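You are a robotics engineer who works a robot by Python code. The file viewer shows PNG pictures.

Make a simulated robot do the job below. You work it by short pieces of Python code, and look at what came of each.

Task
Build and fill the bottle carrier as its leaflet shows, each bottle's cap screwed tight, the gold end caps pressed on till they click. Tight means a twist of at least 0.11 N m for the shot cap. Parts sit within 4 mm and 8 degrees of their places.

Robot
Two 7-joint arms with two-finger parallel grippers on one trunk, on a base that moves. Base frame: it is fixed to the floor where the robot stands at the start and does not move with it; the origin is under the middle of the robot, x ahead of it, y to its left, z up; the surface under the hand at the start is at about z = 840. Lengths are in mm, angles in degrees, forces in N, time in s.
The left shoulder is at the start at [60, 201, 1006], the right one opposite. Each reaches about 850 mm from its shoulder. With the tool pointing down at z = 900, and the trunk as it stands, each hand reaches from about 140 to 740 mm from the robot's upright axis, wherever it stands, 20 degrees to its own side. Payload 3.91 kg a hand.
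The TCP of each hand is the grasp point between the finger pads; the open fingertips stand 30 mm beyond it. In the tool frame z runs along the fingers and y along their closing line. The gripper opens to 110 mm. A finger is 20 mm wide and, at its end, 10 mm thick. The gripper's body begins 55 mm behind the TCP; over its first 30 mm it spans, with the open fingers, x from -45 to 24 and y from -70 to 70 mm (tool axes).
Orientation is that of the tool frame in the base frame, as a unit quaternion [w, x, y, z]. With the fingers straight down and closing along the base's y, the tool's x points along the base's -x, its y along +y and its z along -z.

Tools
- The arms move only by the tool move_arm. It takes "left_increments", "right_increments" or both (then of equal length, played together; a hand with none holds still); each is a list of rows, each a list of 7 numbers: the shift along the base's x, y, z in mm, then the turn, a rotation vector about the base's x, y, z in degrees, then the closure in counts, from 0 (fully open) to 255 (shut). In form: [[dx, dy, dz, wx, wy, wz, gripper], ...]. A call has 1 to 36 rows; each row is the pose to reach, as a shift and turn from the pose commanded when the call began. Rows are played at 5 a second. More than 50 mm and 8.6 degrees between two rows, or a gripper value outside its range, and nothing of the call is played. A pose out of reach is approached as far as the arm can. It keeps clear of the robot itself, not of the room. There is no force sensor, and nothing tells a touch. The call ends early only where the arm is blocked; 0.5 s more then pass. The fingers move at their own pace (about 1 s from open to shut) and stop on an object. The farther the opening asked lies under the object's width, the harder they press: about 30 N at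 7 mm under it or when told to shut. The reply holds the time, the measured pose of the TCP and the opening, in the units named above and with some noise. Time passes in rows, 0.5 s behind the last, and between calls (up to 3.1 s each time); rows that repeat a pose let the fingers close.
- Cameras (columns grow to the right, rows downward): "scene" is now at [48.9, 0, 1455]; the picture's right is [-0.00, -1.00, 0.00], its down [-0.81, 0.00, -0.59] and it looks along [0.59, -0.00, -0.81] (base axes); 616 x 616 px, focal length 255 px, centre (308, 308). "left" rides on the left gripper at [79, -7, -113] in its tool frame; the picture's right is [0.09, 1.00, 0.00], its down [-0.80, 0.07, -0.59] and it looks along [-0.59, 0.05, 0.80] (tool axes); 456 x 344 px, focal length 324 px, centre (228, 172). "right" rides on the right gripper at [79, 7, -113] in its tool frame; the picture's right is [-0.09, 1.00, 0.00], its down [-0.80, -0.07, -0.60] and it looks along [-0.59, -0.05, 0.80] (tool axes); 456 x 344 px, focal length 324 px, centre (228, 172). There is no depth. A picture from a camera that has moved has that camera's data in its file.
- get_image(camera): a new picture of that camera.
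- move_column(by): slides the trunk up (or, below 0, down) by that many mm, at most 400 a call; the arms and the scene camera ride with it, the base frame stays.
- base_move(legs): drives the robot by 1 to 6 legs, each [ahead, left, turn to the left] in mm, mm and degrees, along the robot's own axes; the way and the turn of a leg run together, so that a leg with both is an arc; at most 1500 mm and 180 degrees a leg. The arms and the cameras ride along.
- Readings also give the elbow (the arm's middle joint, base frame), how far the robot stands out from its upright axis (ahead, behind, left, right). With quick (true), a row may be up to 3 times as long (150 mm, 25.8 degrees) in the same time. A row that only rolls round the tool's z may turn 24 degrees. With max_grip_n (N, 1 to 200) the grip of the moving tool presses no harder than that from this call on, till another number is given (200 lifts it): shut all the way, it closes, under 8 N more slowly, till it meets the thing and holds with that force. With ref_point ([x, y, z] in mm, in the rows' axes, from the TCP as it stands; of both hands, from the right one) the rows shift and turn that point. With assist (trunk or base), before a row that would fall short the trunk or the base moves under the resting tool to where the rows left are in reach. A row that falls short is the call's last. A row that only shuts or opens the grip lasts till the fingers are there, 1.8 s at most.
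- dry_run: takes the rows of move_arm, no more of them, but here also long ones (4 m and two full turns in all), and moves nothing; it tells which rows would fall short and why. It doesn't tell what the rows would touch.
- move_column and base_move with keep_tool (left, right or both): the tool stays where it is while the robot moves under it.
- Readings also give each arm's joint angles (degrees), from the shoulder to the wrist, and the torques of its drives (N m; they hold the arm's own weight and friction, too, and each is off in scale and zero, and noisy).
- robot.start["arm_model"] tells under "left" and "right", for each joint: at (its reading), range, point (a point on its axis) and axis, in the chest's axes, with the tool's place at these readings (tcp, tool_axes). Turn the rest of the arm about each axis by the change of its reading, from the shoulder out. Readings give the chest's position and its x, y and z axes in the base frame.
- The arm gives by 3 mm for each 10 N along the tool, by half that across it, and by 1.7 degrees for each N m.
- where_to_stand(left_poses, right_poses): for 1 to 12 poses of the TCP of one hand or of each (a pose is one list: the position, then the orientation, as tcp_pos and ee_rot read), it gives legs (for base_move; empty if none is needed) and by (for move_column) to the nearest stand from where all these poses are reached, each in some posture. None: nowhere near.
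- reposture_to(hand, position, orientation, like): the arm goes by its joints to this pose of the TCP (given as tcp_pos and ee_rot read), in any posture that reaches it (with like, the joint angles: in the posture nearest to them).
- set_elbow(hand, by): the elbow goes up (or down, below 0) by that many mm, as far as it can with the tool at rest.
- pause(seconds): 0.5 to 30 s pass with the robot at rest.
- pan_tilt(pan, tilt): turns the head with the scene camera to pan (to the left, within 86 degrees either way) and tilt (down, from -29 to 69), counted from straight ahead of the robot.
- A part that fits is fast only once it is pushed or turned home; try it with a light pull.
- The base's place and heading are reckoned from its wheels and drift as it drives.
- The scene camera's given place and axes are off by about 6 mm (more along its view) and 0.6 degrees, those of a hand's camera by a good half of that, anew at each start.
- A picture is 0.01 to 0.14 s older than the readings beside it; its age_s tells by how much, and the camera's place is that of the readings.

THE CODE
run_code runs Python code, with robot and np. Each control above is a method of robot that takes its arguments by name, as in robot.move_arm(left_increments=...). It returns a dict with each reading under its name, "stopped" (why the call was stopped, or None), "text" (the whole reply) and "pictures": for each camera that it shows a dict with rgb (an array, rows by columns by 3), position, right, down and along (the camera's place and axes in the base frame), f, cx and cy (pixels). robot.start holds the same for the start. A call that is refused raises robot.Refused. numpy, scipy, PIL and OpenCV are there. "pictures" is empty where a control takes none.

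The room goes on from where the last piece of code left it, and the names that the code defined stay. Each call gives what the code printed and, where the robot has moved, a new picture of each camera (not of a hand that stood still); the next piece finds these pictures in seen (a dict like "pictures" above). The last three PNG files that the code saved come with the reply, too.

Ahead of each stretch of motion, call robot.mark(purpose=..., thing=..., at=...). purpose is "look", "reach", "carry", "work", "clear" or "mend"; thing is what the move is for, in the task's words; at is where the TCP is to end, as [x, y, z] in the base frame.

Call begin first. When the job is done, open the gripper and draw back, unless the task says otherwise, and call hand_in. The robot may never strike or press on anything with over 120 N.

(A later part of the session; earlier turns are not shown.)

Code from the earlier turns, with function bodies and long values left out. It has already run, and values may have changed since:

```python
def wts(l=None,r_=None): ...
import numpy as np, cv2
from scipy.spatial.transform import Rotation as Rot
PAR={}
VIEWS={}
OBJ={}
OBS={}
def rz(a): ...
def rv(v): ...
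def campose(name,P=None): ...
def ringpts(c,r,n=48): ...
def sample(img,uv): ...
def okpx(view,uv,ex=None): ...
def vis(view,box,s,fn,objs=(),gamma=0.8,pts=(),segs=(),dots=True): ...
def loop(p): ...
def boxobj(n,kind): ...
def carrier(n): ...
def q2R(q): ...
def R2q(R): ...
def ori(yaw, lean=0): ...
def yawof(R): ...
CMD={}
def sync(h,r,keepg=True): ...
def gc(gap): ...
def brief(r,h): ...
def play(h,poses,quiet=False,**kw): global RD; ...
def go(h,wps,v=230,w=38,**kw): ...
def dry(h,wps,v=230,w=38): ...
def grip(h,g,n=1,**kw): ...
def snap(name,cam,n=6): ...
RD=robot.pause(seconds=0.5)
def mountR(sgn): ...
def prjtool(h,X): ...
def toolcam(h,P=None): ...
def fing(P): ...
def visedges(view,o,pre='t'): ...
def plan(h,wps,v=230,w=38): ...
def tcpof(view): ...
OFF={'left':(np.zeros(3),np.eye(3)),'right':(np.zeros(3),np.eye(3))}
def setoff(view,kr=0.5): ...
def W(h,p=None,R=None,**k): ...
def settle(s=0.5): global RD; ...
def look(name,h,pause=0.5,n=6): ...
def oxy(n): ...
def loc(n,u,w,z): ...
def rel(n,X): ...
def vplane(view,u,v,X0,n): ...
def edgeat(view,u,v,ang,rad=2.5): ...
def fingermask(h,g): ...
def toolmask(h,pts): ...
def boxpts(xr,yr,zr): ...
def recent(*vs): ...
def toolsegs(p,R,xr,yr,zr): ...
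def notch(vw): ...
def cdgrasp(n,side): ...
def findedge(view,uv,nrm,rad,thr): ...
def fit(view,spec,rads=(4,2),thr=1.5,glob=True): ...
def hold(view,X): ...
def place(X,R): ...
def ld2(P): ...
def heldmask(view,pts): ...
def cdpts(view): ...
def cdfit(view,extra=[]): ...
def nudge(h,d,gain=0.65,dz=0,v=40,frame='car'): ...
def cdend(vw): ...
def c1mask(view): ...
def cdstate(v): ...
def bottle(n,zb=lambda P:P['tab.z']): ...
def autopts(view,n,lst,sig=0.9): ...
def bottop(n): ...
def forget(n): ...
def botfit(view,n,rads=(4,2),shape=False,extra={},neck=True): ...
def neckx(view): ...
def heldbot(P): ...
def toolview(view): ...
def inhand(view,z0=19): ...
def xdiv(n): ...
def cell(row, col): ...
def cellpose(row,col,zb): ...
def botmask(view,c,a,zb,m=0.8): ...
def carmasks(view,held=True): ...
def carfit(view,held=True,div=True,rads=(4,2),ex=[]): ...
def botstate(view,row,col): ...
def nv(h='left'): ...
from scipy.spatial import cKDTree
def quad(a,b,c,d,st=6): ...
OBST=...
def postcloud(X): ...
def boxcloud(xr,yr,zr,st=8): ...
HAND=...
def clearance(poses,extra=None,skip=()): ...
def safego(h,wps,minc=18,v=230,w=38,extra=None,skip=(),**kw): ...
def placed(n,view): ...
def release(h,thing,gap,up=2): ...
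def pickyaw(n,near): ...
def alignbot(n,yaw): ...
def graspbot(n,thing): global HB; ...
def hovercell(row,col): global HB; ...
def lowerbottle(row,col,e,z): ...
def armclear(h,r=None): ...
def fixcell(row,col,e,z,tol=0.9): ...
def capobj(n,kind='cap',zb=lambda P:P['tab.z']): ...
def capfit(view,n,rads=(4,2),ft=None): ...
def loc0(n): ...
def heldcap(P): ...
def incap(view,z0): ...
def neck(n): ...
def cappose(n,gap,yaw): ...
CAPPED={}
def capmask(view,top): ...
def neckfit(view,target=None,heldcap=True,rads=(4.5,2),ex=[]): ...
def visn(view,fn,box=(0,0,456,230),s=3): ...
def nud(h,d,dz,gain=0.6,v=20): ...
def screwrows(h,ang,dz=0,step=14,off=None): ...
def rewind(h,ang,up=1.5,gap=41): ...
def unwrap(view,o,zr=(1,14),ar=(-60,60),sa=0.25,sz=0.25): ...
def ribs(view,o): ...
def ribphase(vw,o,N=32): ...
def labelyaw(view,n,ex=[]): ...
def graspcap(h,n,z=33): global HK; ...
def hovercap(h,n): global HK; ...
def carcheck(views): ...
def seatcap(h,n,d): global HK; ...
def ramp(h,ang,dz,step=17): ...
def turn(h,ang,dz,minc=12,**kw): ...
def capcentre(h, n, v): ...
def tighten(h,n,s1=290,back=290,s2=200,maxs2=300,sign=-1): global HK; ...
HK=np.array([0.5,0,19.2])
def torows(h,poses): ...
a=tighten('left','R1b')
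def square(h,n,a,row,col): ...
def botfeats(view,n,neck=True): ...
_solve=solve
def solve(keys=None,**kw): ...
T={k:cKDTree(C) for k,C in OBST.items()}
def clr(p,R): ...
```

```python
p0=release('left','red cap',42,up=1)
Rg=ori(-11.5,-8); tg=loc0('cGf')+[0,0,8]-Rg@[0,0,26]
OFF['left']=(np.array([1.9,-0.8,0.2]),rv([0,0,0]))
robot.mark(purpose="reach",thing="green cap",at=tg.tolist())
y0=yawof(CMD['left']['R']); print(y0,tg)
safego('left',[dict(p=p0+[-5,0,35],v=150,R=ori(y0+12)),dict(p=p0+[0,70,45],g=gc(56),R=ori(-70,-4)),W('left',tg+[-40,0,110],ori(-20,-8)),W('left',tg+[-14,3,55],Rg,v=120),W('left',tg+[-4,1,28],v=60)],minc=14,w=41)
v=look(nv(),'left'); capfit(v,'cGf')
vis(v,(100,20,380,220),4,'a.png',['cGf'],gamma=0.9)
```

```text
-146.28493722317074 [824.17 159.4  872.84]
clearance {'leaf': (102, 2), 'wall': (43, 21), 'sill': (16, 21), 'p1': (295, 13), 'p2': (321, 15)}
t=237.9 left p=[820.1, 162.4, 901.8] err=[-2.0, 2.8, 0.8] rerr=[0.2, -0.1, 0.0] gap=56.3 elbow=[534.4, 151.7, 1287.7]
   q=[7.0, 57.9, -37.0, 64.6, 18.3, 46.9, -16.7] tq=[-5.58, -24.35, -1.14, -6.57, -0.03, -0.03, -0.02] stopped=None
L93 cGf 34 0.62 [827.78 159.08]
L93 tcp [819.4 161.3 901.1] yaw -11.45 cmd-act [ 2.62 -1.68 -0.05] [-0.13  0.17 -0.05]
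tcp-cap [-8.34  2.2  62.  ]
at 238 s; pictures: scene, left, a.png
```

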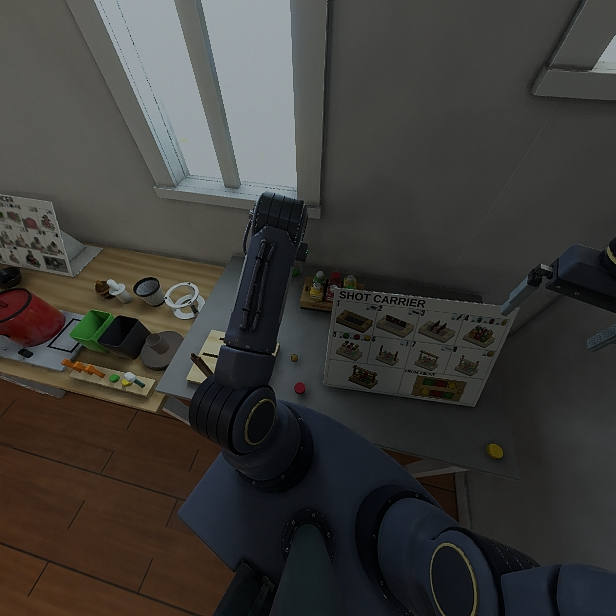

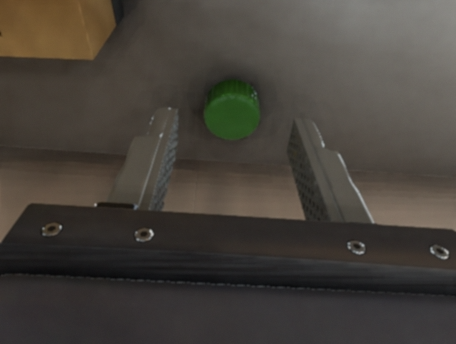

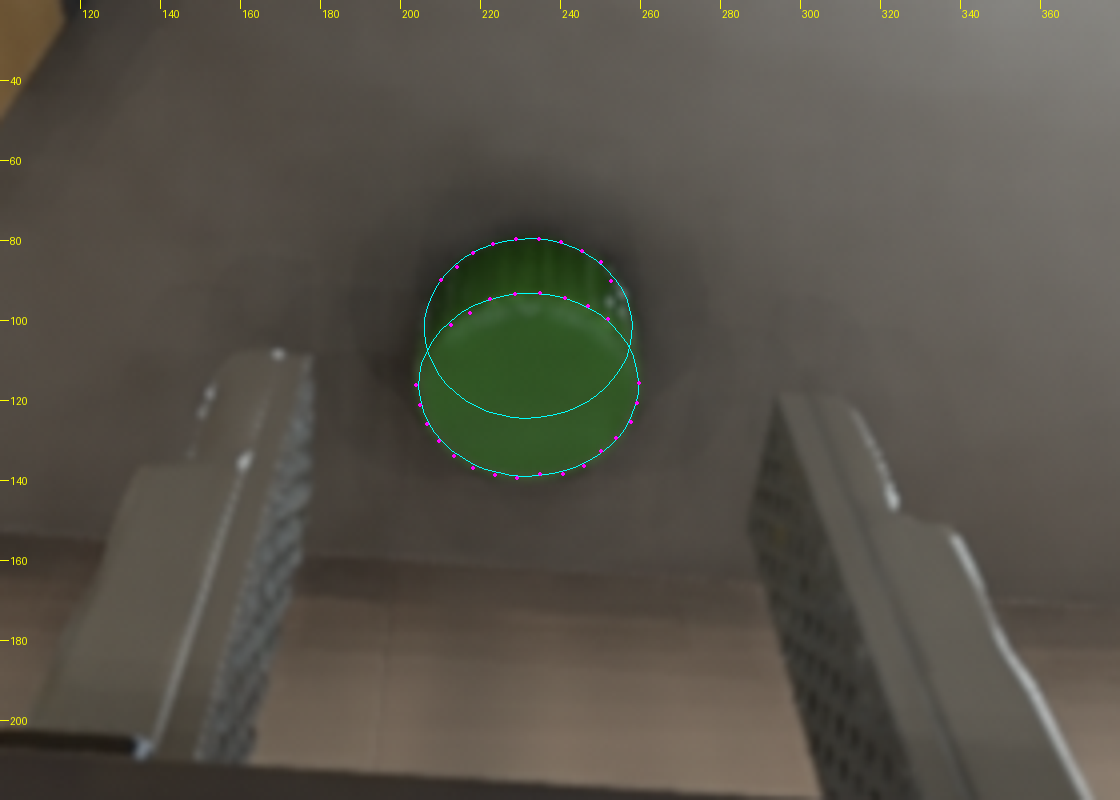

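```python
OFF['left']=(np.array([2.1,-1.0,0.0]),rv([0,0,0]))
tg=loc0('cGf')+[0,0,8]-Rg@[0,0,26]
go('left',[W('left',tg,v=50)],quiet=True)
r=grip('left',255,max_grip_n=17); assert 28<r['left_finger_gap']<32
v=look(nv(),'left',pause=0); VG=v
capfit(v,'cGf',ft=[['top',-55,55],['top',130,230],['bot',135,225]])
p,R=tcpof(v); HK=R.T@(loc0('cGf')+[0,0,PAR['cap.h']]-p); print('HK',HK); HK[1]=0
vis(v,(170,70,300,200),5,'h.png',['cGf'])
p0=CMD['left']['p'].copy()
OFF['left']=(np.array([2.0,0.3,0.2]),rv([0,0,0]))
Rp=ori(137,-8); tp=neck('G1')+[0,0,3+PAR['cap.h']]-Rp@HK
robot.mark(purpose="carry",thing="green cap",at=(tp-[0,0,9]).tolist())
safego('left',[dict(p=p0+[-14,3,45],v=120),dict(p=p0+[-70,0,135],R=ori(25,-8)),W('left',tp+[-18,15,40],ori(115,-8)),W('left',tp+[-3,0,22],Rp,v=120),W('left',tp,v=35)],minc=14,w=41)
v=look(nv(),'left'); d=neckfit(v,'G1'); visn(v,'a.png')
p,R=tcpof(v); vis(v,(170,70,300,200),5,'b.png',segs=[ringpts(p+R@HK,15.2),ringpts(p+R@HK-[0,0,14.3],15.2)])
```

```text
t=241.6 left p=[822.6, 160.7, 872.2] err=[-3.7, 1.9, -0.6] rerr=[0.1, 0.3, 0.1] gap=30.5 elbow=[545.8, 150.5, 1263.8]
   q=[9.0, 61.6, -35.7, 62.2, 18.8, 45.5, -16.7] tq=[-5.74, -24.01, -1.22, -6.89, -0.03, 0.01, 0.0] stopped=None
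L94 cGf 24 0.41 [828.37 159.3 ]
L94 tcp [822.9 160.2 872.8] yaw -11.41 cmd-act [ 3.44 -1.42  0.09] [-0.14 -0.13 -0.1 ]
tcp-cap [-5.48  0.93 33.66]
HK [-2.86  0.14 19.95]
clearance {'leaf': (105, 9), 'wall': (14, 24), 'sill': (17, 0), 'p1': (295, 5), 'p2': (326, 3)}
t=247.1 left p=[740.2, 59.4, 979.4] err=[-1.2, 0.9, 0.2] rerr=[-0.1, 0.0, 0.1] gap=30.5 elbow=[462.5, 7.8, 1277.6]
   q=[-21.1, 70.2, -75.0, 65.4, 43.8, 77.8, 131.7] tq=[-5.52, -21.38, -3.56, -4.75, -0.09, 0.11, -0.04] stopped=None
L95 {'car': (11, 0.15), 'G1': (12, 0.44), 'Y2': (10, 0.35), 'R2b': (27, 0.49), 'Y1': (6, 0.27)} zb 852.6
L95 tcp [740.   58.1 978.8] yaw -223.09 cmd-act [1.41 0.36 0.41] [-0.02  0.11  0.09]
cap bottom - neck top [1.15 0.1  2.78]
at 248 s; pictures: scene, left, h.png, a.png, b.png
```

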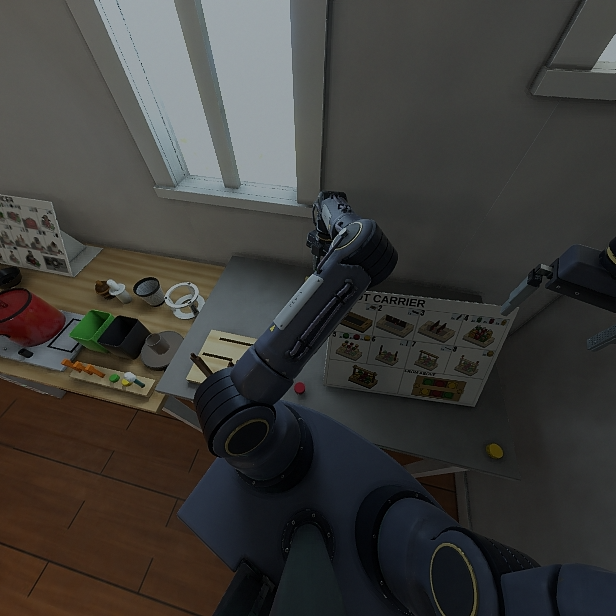

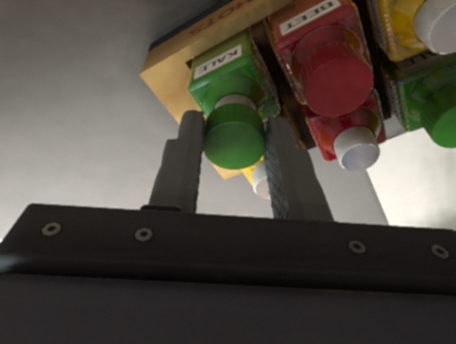

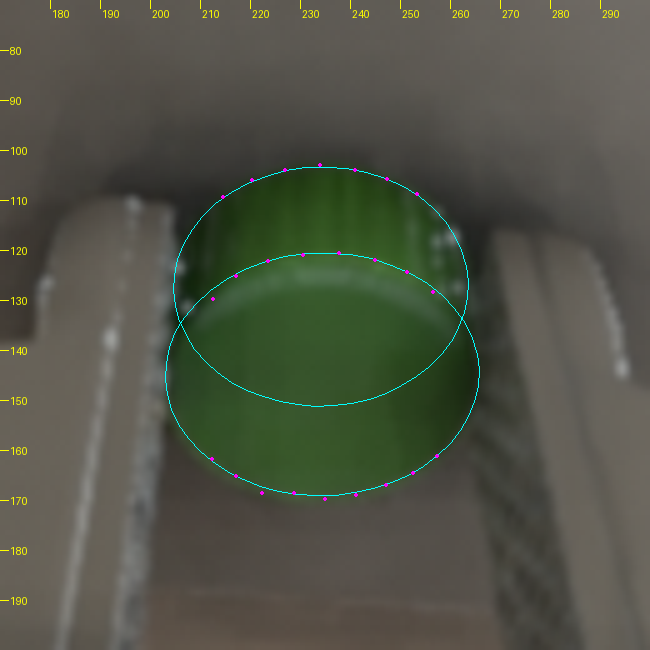

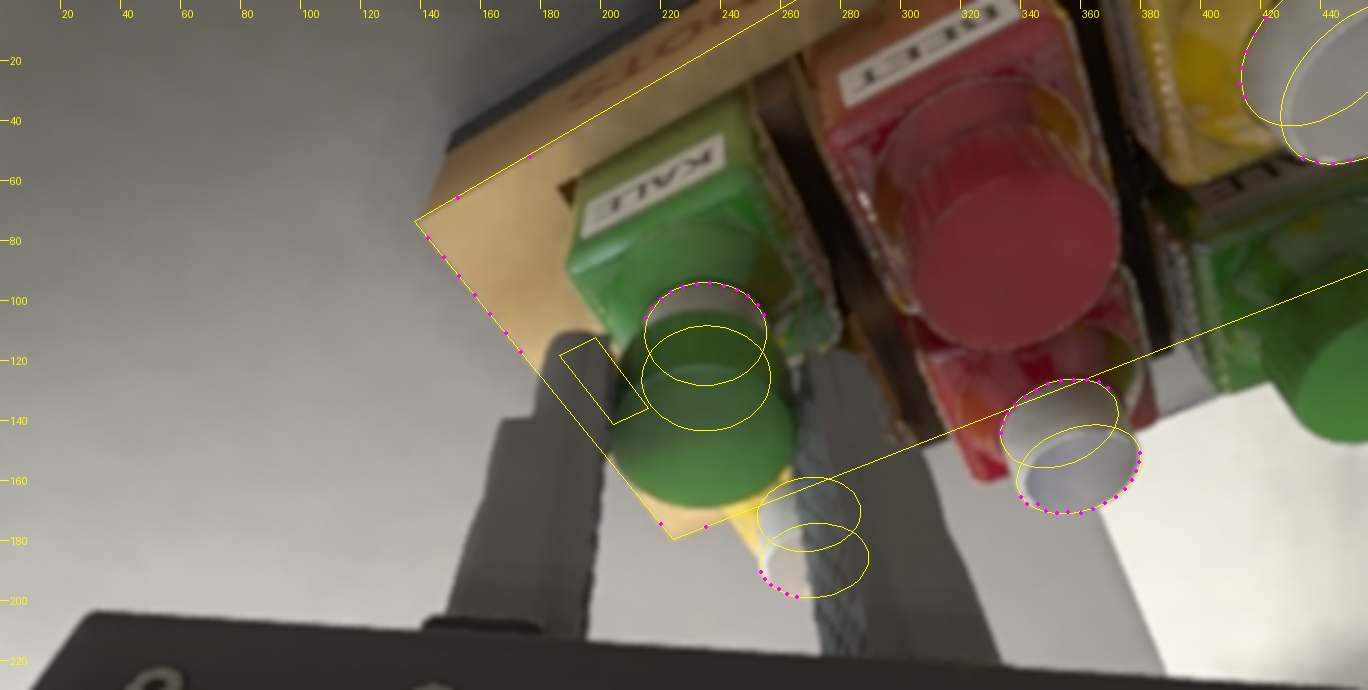

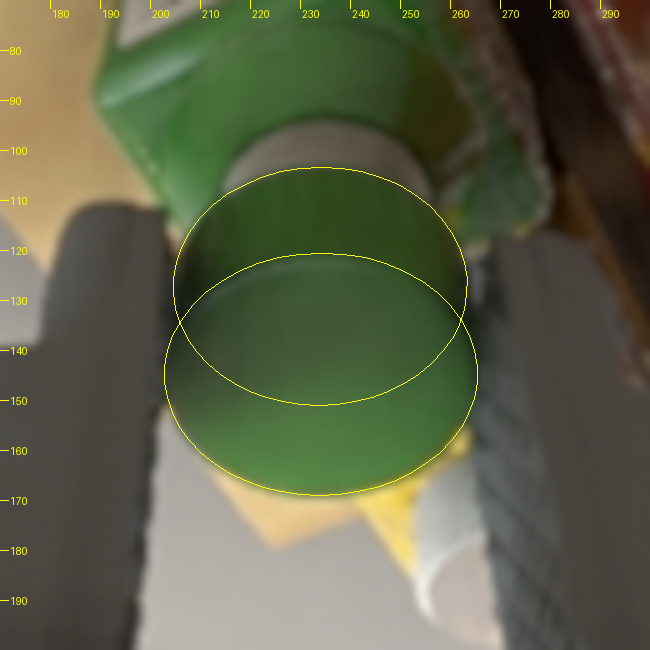

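```python
go('left',nud('left',-d,-d[2]-8.3,gain=0.6,v=15),quiet=True)
v=look(nv(),'left',pause=0); d=neckfit(v,'G1',rads=(3,2)); print(brief(RD,'left'))
p,R=tcpof(v); vis(v,(170,70,300,200),5,'b.png',segs=[ringpts(p+R@HK,15.2),ringpts(p+R@HK-[0,0,14.3],15.2)])
assert -7<d[2]<-4.3 and np.abs(d[:2]).max()<1.8
def screwrows(h,ang,dz=0,step=14):
    c=CMD[h]; C=c['p']+c['R']@HK; n=int(np.ceil(abs(ang)/step))
    return [(C-rz(-ang*i/n)@c['R']@HK+[0,0,dz*i/n],rz(-ang*i/n)@c['R'],c['g']) for i in range(1,n+1)]
robot.mark(purpose="work",thing="green cap",at=(neck('G1')+[0,0,22]).tolist())
rows=screwrows('left',266,dz=-2.3,step=8.4); assert clearance(rows)>12
t=robot.dry_run(left_increments=torows('left',rows))['text']; assert 'every row is in reach' in t,t
play('left',rows)
v=look(nv(),'left',pause=0); d=neckfit(v,'G1',rads=(4,2)); visn(v,'a.png')
```

```text
L96 {'car': (12, 0.17), 'Y2': (9, 0.26), 'R2b': (27, 0.47), 'Y1': (10, 0.58)} zb 852.6
L96 tcp [739.9  57.9 970.4] yaw -223.05 cmd-act [ 0.75  0.5  -2.34] [0.04 0.12 0.05]
cap bottom - neck top [ 1.12 -0.13 -5.55]
t=248.8 left p=[739.9, 59.5, 971.7] err=[-0.8, 1.1, 3.6] rerr=[-0.1, 0.0, 0.1] gap=30.5 elbow=[462.7, 3.4, 1273.3]
   q=[-20.8, 70.9, -74.4, 65.7, 44.1, 76.8, 131.7] tq=[-5.63, -18.65, -2.54, -4.39, 0.07, 0.08, 0.02] stopped=None
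clearance {'leaf': (60, 13), 'wall': (23, 0), 'sill': (17, 31), 'p1': (285, 21), 'p2': (329, 19)}
t=255.8 left p=[738.8, 66.5, 968.6] err=[-1.3, -0.1, 2.8] rerr=[-0.2, 0.2, 0.1] gap=30.5 elbow=[509.8, 193.6, 1335.6]
   q=[8.8, 46.5, -10.2, 70.8, -5.0, 61.1, -111.4] tq=[-4.2, -20.12, 0.7, -6.87, -0.14, -0.18, -0.06] stopped=None
L97 {'car': (64, 0.44), 'R2b': (5, 0.15), 'Y1': (17, 0.59)} zb 852.6
L97 tcp [738.9  67.5 967.3] yaw -129.11 cmd-act [ 1.2  -0.84 -1.48] [ 0.26 -0.21  0.11]
cap bottom - neck top [ 0.55  1.14 -8.66]
at 256 s; pictures: scene, left, b.png, a.png
```

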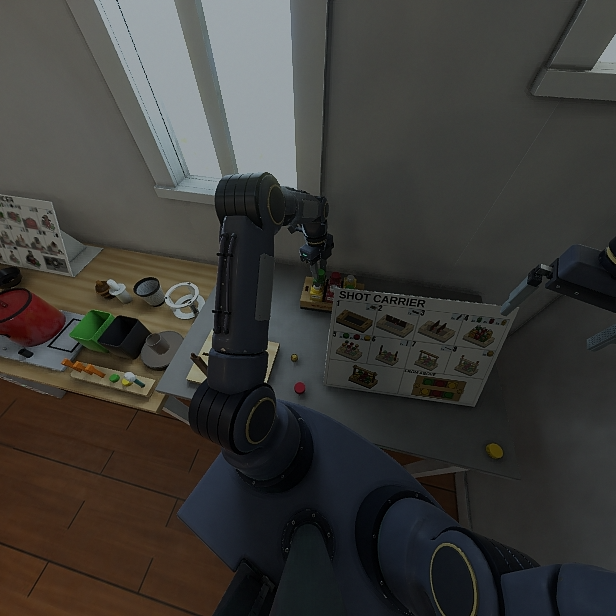

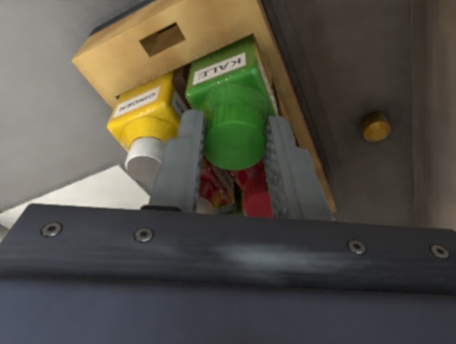

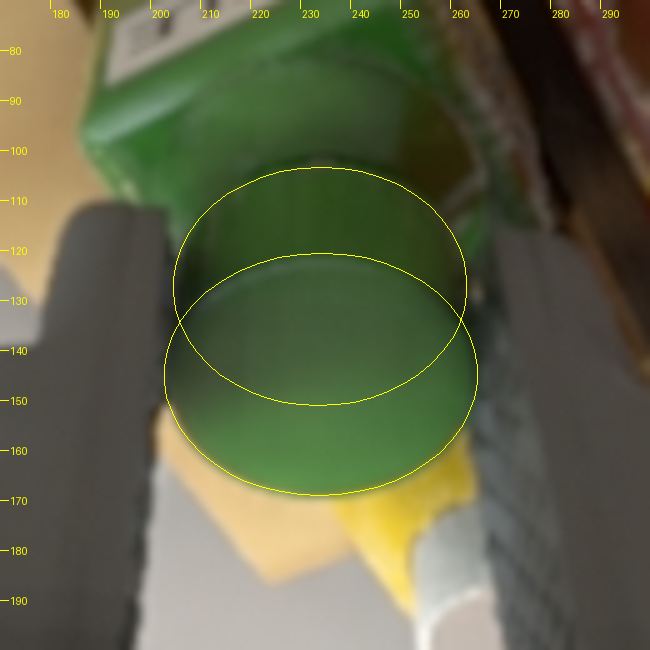

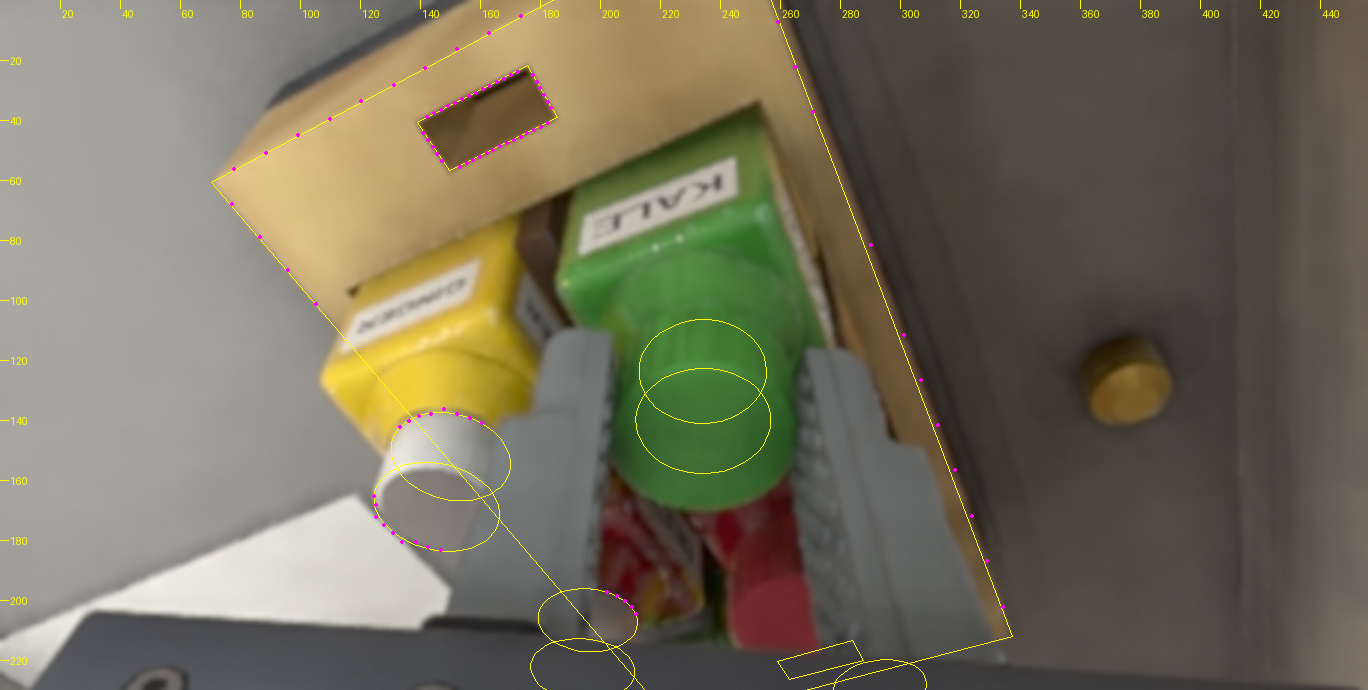

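```python
import inspect
h='left'; n='G1'
c=CMD[h]; C=c['p']+c['R']@HK; print(C,neck('G1'),yawof(c['R']))
y0=yawof(c['R']); pv=np.array([C[0]-0.5,C[1]+0.3,967.3])
back=(y0+360)  # placeholder
tot=158-y0; k=int(np.ceil(tot/22))
rows=[(c['p']+[0,0,1.5],c['R'],gc(41)),(pv,ori(y0),gc(41))]+[(pv,ori(y0+tot*i/k),gc(41)) for i in range(1,k+1)]
print(tot,clearance(rows))
print(robot.dry_run(left_increments=torows(h,rows))['text'])
print(np.round(torows(h,rows),1))
```

```text
[736.57  62.27 946.44] [734.75  61.88 942.34] -129.0
clearance {'leaf': (83, 7), 'wall': (32, 15), 'sill': (15, 15), 'p1': (306, 5), 'p2': (349, 6)}
287.0 15
every row is in reach
[[  0.    0.    1.5   0.    0.    0.  160. ]
 [ -4.   -4.1   1.5   6.2  -5.    0.  160. ]
 [ -4.   -4.1   1.5   7.1  -3.9  20.5 160. ]
 [ -4.   -4.1   1.5   7.8  -2.6  40.9 160. ]
 [ -4.   -4.1   1.5   8.3  -1.2  61.4 160. ]
 [ -4.   -4.1   1.5   8.7   0.3  81.9 160. ]
 [ -4.   -4.1   1.5   9.    1.9 102.3 160. ]
 [ -4.   -4.1   1.5   9.    3.7 122.8 160. ]
 [ -4.   -4.1   1.5   8.9   5.7 143.2 160. ]
 [ -4.   -4.1   1.5   8.5   7.9 163.6 160. ]
 [ -4.   -4.1   1.5   7.7  10.3 184.  160. ]
 [ -4.   -4.1   1.5   6.5  13.1 204.4 160. ]
 [ -4.   -4.1   1.5   4.8  16.4 224.7 160. ]
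 [ -4.   -4.1   1.5   2.1  20.3 245.  160. ]
 [ -4.   -4.1   1.5  -1.9  25.4 265.  160. ]
 [ -4.   -4.1   1.5  -8.4  32.4 284.7 160. ]]
at 256 s; pictures: scene
```

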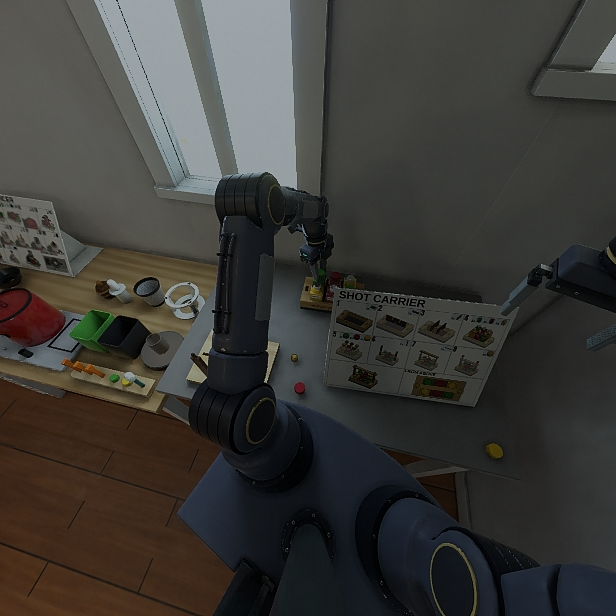

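```python
pv=np.array([736.1,62.1,967.3])
rows=[(c['p']+[0,0,1.5],c['R'],gc(41)),(pv,ori(y0),gc(41))]+[(pv,ori(y0+tot*i/k),gc(41)) for i in range(1,k+1)]
robot.mark(purpose="work",thing="green cap",at=pv.tolist())
r=play(h,rows,quiet=True); r=grip(h,255,quiet=True)
print(brief(r,h))
v=look(nv(h),h,pause=0); HK[2]=19.3; HK=capcentre(h,n,v); print(HK,tcpof(v)[0]); visn(v,'a.png')
```

```text
t=260.7 left p=[735.9, 63.0, 967.5] err=[-0.2, 0.9, 0.2] rerr=[0.0, 0.1, 0.2] gap=29.9 elbow=[450.2, 1.6, 1290.9]
   q=[-23.7, 68.3, -75.1, 75.0, 50.4, 68.2, 146.0] tq=[-6.02, -20.38, -4.14, -5.48, -0.05, 0.19, 0.01] stopped=None
cap x -0.72 17 0.19
[-0.72  0.   19.3 ] [735.27  63.   967.2 ]
at 261 s; pictures: scene, left, a.png
```

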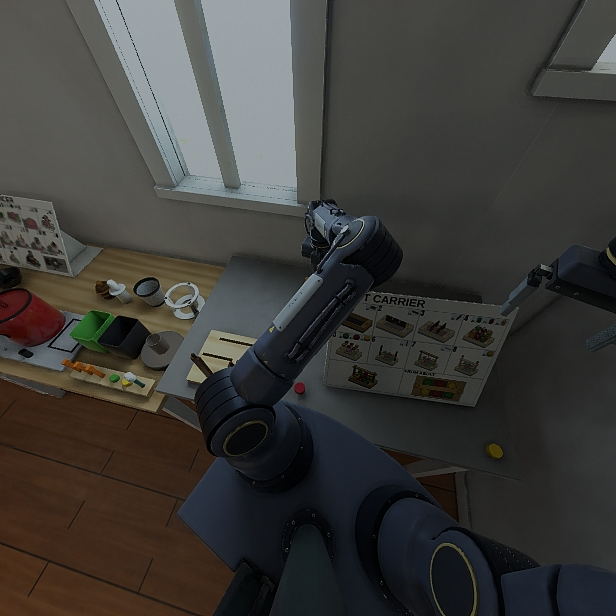

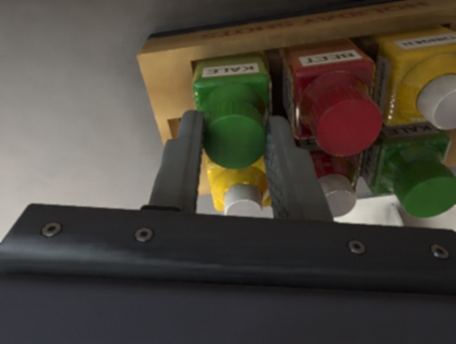

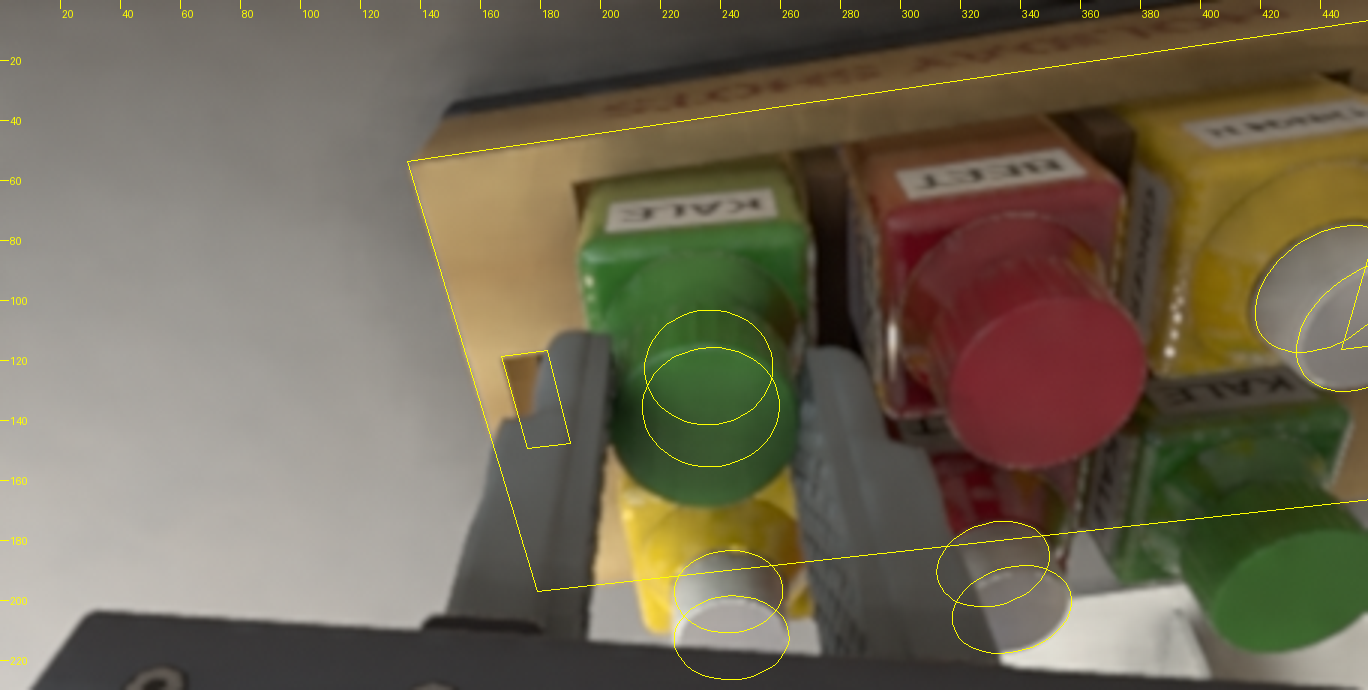

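```python
robot.mark(purpose="work",thing="green cap",at=(CMD[h]['p']-[0,0,2]).tolist())
s2=230; maxs2=297; sign=-1; tot=266
r=turn(h,s2,-s2/100,quiet=True); tot+=s2; done=s2
while True:
    tq=sign*r[h+'_joint torques'][6]; print(tot,'torque',tq,'z',r[h+'_tcp_pos'][2],'j7',r[h+'_joint angles'][6],yawof(CMD[h]['R']))
    if tq>=0.19 or done>=maxs2: break
    a=min(maxs2-done,24 if tq<0.09 else 12); rows=screwrows(h,a,dz=-a/200,step=12); assert clearance(rows)>12
    r=play(h,rows,quiet=True); tot+=a; done+=a
v=look(nv(h),h,pause=0.5); print('torque again',sign*RD[h+'_joint torques'][6]); neckfit(v,n,rads=(4,2))
X=tcpof(v)[0]+tcpof(v)[1]@HK; PAR[n+'.x'],PAR[n+'.y']=X[:2]; PAR[n+'.a']=PAR['car.a']-5
a=labelyaw(v,n); vis(v,(130,10,350,210),5,'a.png',[n]); print(a)
```

```text
clearance {'leaf': (83, 8), 'wall': (32, 0), 'sill': (30, 0), 'p1': (304, 12), 'p2': (348, 11)}
496 torque 0.02 z 965.7 j7 -55.6 -72.0
clearance {'leaf': (127, 1), 'wall': (69, 0), 'sill': (47, 1), 'p1': (334, 0), 'p2': (361, 0)}
520 torque 0.07 z 965.2 j7 -76.2 -96.0
clearance {'leaf': (116, 1), 'wall': (75, 1), 'sill': (42, 0), 'p1': (341, 0), 'p2': (385, 1)}
544 torque 0.14 z 965.4 j7 -96.5 -120.0
clearance {'leaf': (119, 0), 'wall': (64, 0), 'sill': (25, 0), 'p1': (339, 0), 'p2': (389, 0)}
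556 torque 0.19 z 966.0 j7 -106.7 -132.0
torque again 0.18
L99 {'car': (68, 0.29), 'Y1': (15, 0.75)} zb 852.6
L99 tcp [735.3  64.5 964.4] yaw -131.7 cmd-act [ 0.58 -1.54  0.32] [ 0.12  0.16 -0.3 ]
cap bottom - neck top [  0.16   1.99 -11.54]
G1 labels 20 0.12 in carrier [ 24.51  51.91 942.34] yaw -6.0
-6.016262458348903
at 270 s; pictures: scene, left, a.png
```

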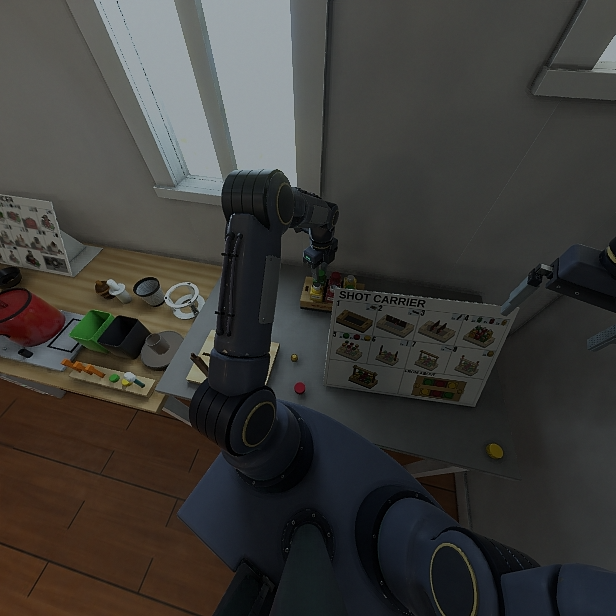

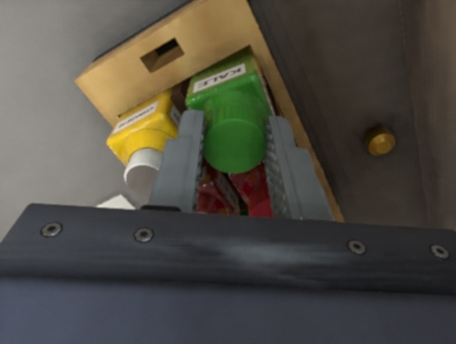

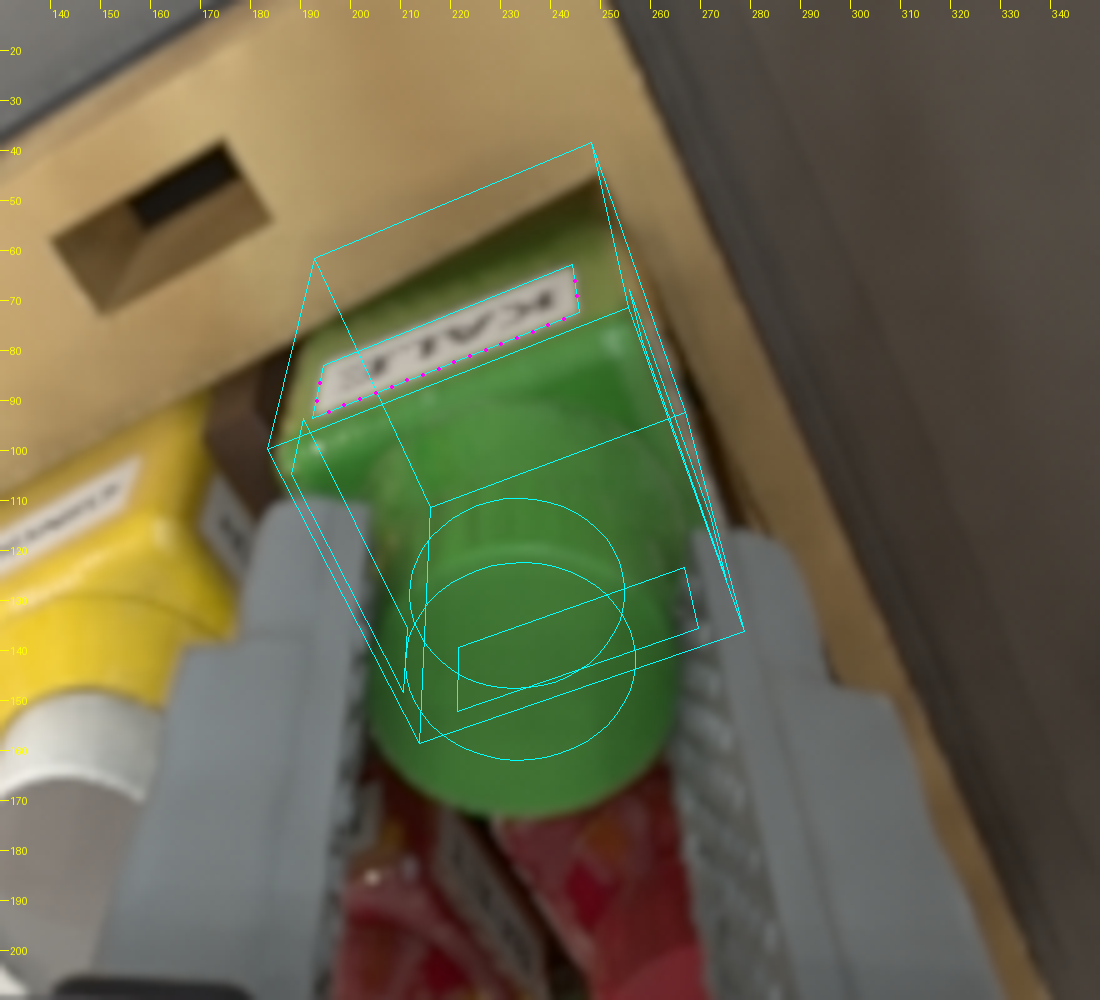

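```python
square(h,'G1',a,1,1)
print(PAR['cR.x'],PAR['cR.y'],neck('R2b'))
for yw in range(-180,181,30):
    p=loc0('cR')+[0,0,33]
    print(yw,clr(p,ori(yw)))
```

```text
L100 {'car': (62, 0.3), 'Y1': (16, 1.17)} zb 852.6
L100 tcp [735.6  63.2 965.1] yaw -126.02 cmd-act [ 0.23 -0.99  0.36] [-0.1  -0.15  0.04]
torque 0.01
G1 labels 20 0.08 in carrier [ 24.52  50.55 942.34] yaw -0.8
375.1793432275663 117.8896387988851 [675.24  18.44 942.34]
-180 {'leaf': 33, 'wall': 397, 'sill': 367}
-150 {'leaf': 24, 'wall': 408, 'sill': 374}
-120 {'leaf': 19, 'wall': 439, 'sill': 412}
-90 {'leaf': 26, 'wall': 435, 'sill': 415}
-60 {'leaf': 47, 'wall': 429, 'sill': 400}
-30 {'leaf': 41, 'wall': 442, 'sill': 412}
0 {'leaf': 16, 'wall': 449, 'sill': 425}
30 {'leaf': 24, 'wall': 430, 'sill': 404}
60 {'leaf': 21, 'wall': 432, 'sill': 403}
90 {'leaf': 45, 'wall': 439, 'sill': 416}
120 {'leaf': 4, 'wall': 415, 'sill': 396}
150 {'leaf': 4, 'wall': 396, 'sill': 366}
180 {'leaf': 33, 'wall': 397, 'sill': 367}
at 275 s; pictures: scene, left
```

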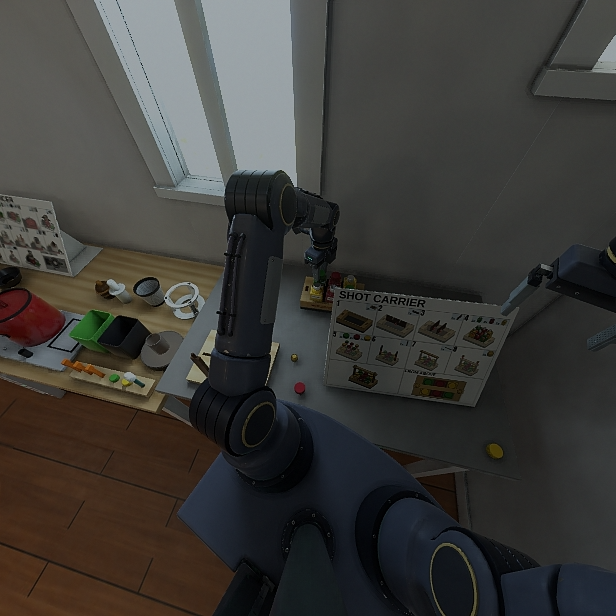

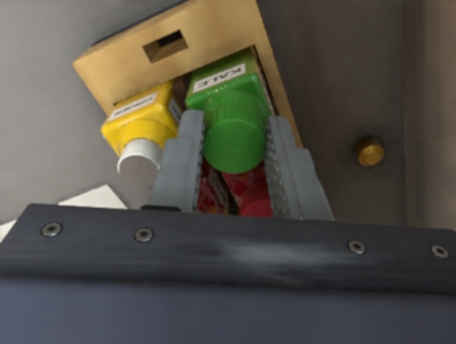

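```python
p0=CMD[h]['p'].copy(); y0=yawof(CMD[h]['R']); cr=loc0('cR')
wps=[W(h,p0+[0,0,2],g=gc(41)),W(h,p0+[-3,2,32],ori(y0)),W(h,[660,135,1000],ori(-105),g=gc(50)),W(h,[520,165,975],ori(-75)),W(h,[410,140,935],ori(-52)),W(h,cr+[0,0,72],ori(-50))]
ps=plan(h,wps,230,41); print(len(ps),clearance(ps))
print(robot.dry_run(left_increments=torows(h,ps))['text'])
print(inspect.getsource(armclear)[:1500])
```

```text
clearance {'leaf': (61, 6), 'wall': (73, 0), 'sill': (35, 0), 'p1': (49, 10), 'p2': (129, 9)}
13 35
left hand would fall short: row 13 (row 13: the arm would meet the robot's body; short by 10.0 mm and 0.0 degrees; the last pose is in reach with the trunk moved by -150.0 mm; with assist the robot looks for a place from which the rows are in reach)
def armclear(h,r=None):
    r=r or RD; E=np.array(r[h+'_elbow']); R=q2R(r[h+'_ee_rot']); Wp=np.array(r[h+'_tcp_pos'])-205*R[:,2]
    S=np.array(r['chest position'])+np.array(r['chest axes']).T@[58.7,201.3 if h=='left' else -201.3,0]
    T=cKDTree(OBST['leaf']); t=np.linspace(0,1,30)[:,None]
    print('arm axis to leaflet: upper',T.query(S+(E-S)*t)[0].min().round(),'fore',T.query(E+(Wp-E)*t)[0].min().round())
at 275 s; pictures: scene
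```

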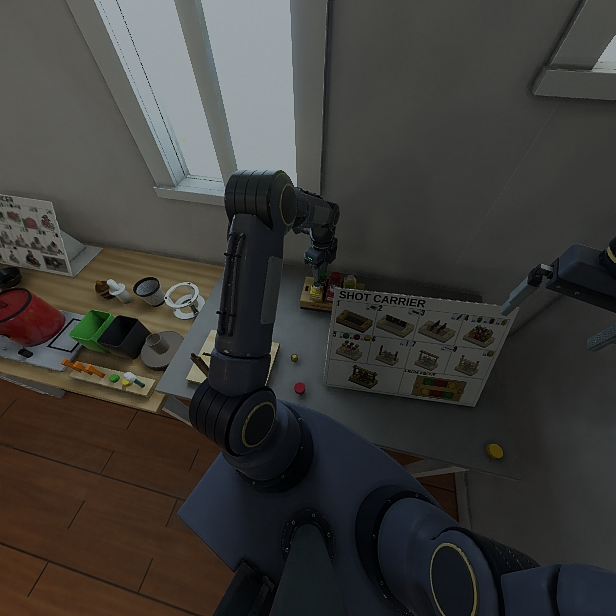

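```python
for yw in [-60,-70,-80,-90,-100,-120,-150,-170,0,60,90,100]:
    ym=(y0+yw)/2
    wps=[W(h,p0+[0,0,2],g=gc(41)),W(h,p0+[-3,2,32],ori(y0)),W(h,[660,135,1000],ori(y0+(yw-y0)*0.3),g=gc(50)),W(h,[520,165,975],ori(y0+(yw-y0)*0.65)),W(h,[410,140,935],ori(y0+(yw-y0)*0.97)),W(h,cr+[0,0,72],ori(yw)),W(h,cr+[0,0,33],ori(yw))]
    ps=plan(h,wps,230,41); c_=clearance(ps)
    print(yw,len(ps),robot.dry_run(left_increments=torows(h,ps))['text'][:200])
```

```text
clearance {'leaf': (47, 12), 'wall': (73, 0), 'sill': (35, 0), 'p1': (48, 9), 'p2': (128, 9)}
-60 13 left hand would fall short: row 12, 13 (row 12: the arm would meet the robot's body; short by 29.0 mm and 1.0 degrees; the last pose is in reach with the trunk moved by -50.0 mm; with assist the robot
clearance {'leaf': (43, 12), 'wall': (73, 0), 'sill': (35, 0), 'p1': (44, 10), 'p2': (127, 9)}
-70 13 left hand would fall short: row 12, 13 (row 12: the arm would meet the robot's body; short by 28.0 mm and 0.0 degrees; the last pose is in reach with the trunk moved by -50.0 mm; with assist the robot
clearance {'leaf': (35, 12), 'wall': (73, 0), 'sill': (35, 0), 'p1': (46, 10), 'p2': (130, 8)}
-80 13 left hand would fall short: row 12, 13 (row 12: the arm would meet the robot's body; short by 28.0 mm and 0.0 degrees; the last pose is in reach with the trunk moved by -50.0 mm; with assist the robot
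clearance {'leaf': (25, 12), 'wall': (73, 0), 'sill': (35, 0), 'p1': (46, 9), 'p2': (129, 8)}
-90 13 left hand would fall short: row 12, 13 (row 12: the arm would meet the robot's body; short by 28.0 mm and 0.0 degrees; the last pose is in reach with the trunk moved by -50.0 mm; with assist the robot
clearance {'leaf': (16, 12), 'wall': (73, 0), 'sill': (35, 0), 'p1': (45, 10), 'p2': (127, 9)}
-100 13 left hand would fall short: row 12, 13 (row 12: the arm would meet the robot's body; short by 28.0 mm and 0.0 degrees; the last pose is in reach with the trunk moved by -50.0 mm; with assist the robot
clearance {'leaf': (18, 12), 'wall': (73, 0), 'sill': (35, 0), 'p1': (54, 12), 'p2': (137, 9)}
-120 13 left hand would fall short: row 12, 13 (row 12: the arm would meet the robot's body; short by 29.0 mm and 0.0 degrees; the last pose is in reach with the trunk moved by -50.0 mm; with assist the robot
clearance {'leaf': (23, 12), 'wall': (73, 0), 'sill': (35, 0), 'p1': (69, 9), 'p2': (161, 8)}
-150 13 left hand would fall short: row 12, 13 (row 12: the arm would meet the robot's body; short by 29.0 mm and 0.0 degrees; the last pose is in reach with the trunk moved by -50.0 mm; with assist the robot
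clearance {'leaf': (24, 12), 'wall': (73, 0), 'sill': (35, 0), 'p1': (73, 9), 'p2': (164, 8)}
-170 13 left hand would fall short: row 12, 13 (row 12: the arm would meet the robot's body; short by 29.0 mm and 0.0 degrees; the last pose is in reach with the trunk moved by -50.0 mm; with assist the robot
clearance {'leaf': (16, 18), 'wall': (73, 0), 'sill': (35, 0), 'p1': (69, 15), 'p2': (145, 11)}
0 19 left hand would fall short: row 18, 19 (row 18: the arm would meet the robot's body; short by 25.0 mm and 1.0 degrees; the last pose is in reach with the trunk moved by -50.0 mm; with assist the robot
clearance {'leaf': (21, 26), 'wall': (73, 0), 'sill': (35, 0), 'p1': (61, 23), 'p2': (152, 21)}
60 27 left hand would fall short: row 26, 27 (row 26: the arm would meet the robot's body; short by 24.0 mm and 1.0 degrees; the last pose is in reach with the trunk moved by -50.0 mm; with assist the robot
clearance {'leaf': (45, 29), 'wall': (73, 0), 'sill': (35, 0), 'p1': (64, 24), 'p2': (152, 22)}
90 30 left hand would fall short: row 29, 30 (row 29: the arm would meet the robot's body; short by 27.0 mm and 2.0 degrees; the last pose is in reach with the trunk moved by -50.0 mm; with assist the robot
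clearance {'leaf': (29, 30), 'wall': (73, 0), 'sill': (35, 0), 'p1': (66, 24), 'p2': (153, 22)}
100 31 left hand would fall short: row 30, 31 (row 30: the arm would meet the robot's body; short by 27.0 mm and 2.0 degrees; the last pose is in reach with the trunk moved by -50.0 mm; with assist the robot
at 275 s; pictures: scene
```

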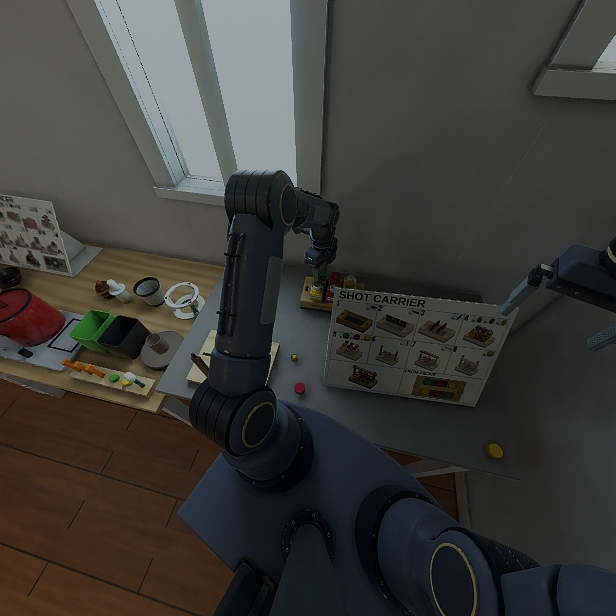

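```python
def pq(p,yaw=0,lean=0):
    q=Rot.from_matrix(ori(yaw,lean)).as_quat(); return [float(x) for x in p]+[float(q[3]),float(q[0]),float(q[1]),float(q[2])]
Rs=[pq([375,118,872],-50),pq([230,-375,872],0),pq([607,-243,872],170),pq([675,18,966],0),pq([683,70,966],0),pq([718,-42,966],0),pq([382,279,960],-11),pq([402,377,960],-11),pq([715,106,950],80),pq([688,-78,950],80),pq([560,-460,872],0),pq([475,140,872],0)]
print(wts(None,Rs)); print(wts(None,Rs[:6])); print(wts(None,Rs[1:6])); print(wts(None,Rs[:1])); print(wts(None,Rs[6:8]))
print(wts([pq([375,118,872],-50),pq([375,118,920],-50),pq([675,18,966],0)],Rs[1:3]+Rs[4:6]))
from PIL import Image
def sv(name,fn,box=None,s=2,g=0.6):
    im=np.asarray(VIEWS[name]['img']).astype(float); im=im/ (255. if im.max()>2 else 1); im=Image.fromarray((np.clip(im,0,1)**g*255).astype('uint8'))
    if box: im=im.crop(box)
    im.resize((im.width*s,im.height*s),Image.LANCZOS).save(fn)
sv('S0','a.png'); sv('S1','b.png'); sv('S30','c.png')
```

```text
legs: [[0.0, 0.0, 60.0]] by: 0.0
legs: [[0.0, 75.0, 0.0], [0.0, 0.0, 30.0]] by: 0.0
legs: [[75.0, 0.0, 0.0], [0.0, 0.0, 30.0]] by: 0.0
legs: [] by: -100.0
legs: [[-150.0, 150.0, 0.0]] by: 0.0
legs: [[0.0, 75.0, 0.0], [0.0, 0.0, 30.0]] by: 0.0
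at 275 s; pictures: scene, a.png, b.png, c.png
```

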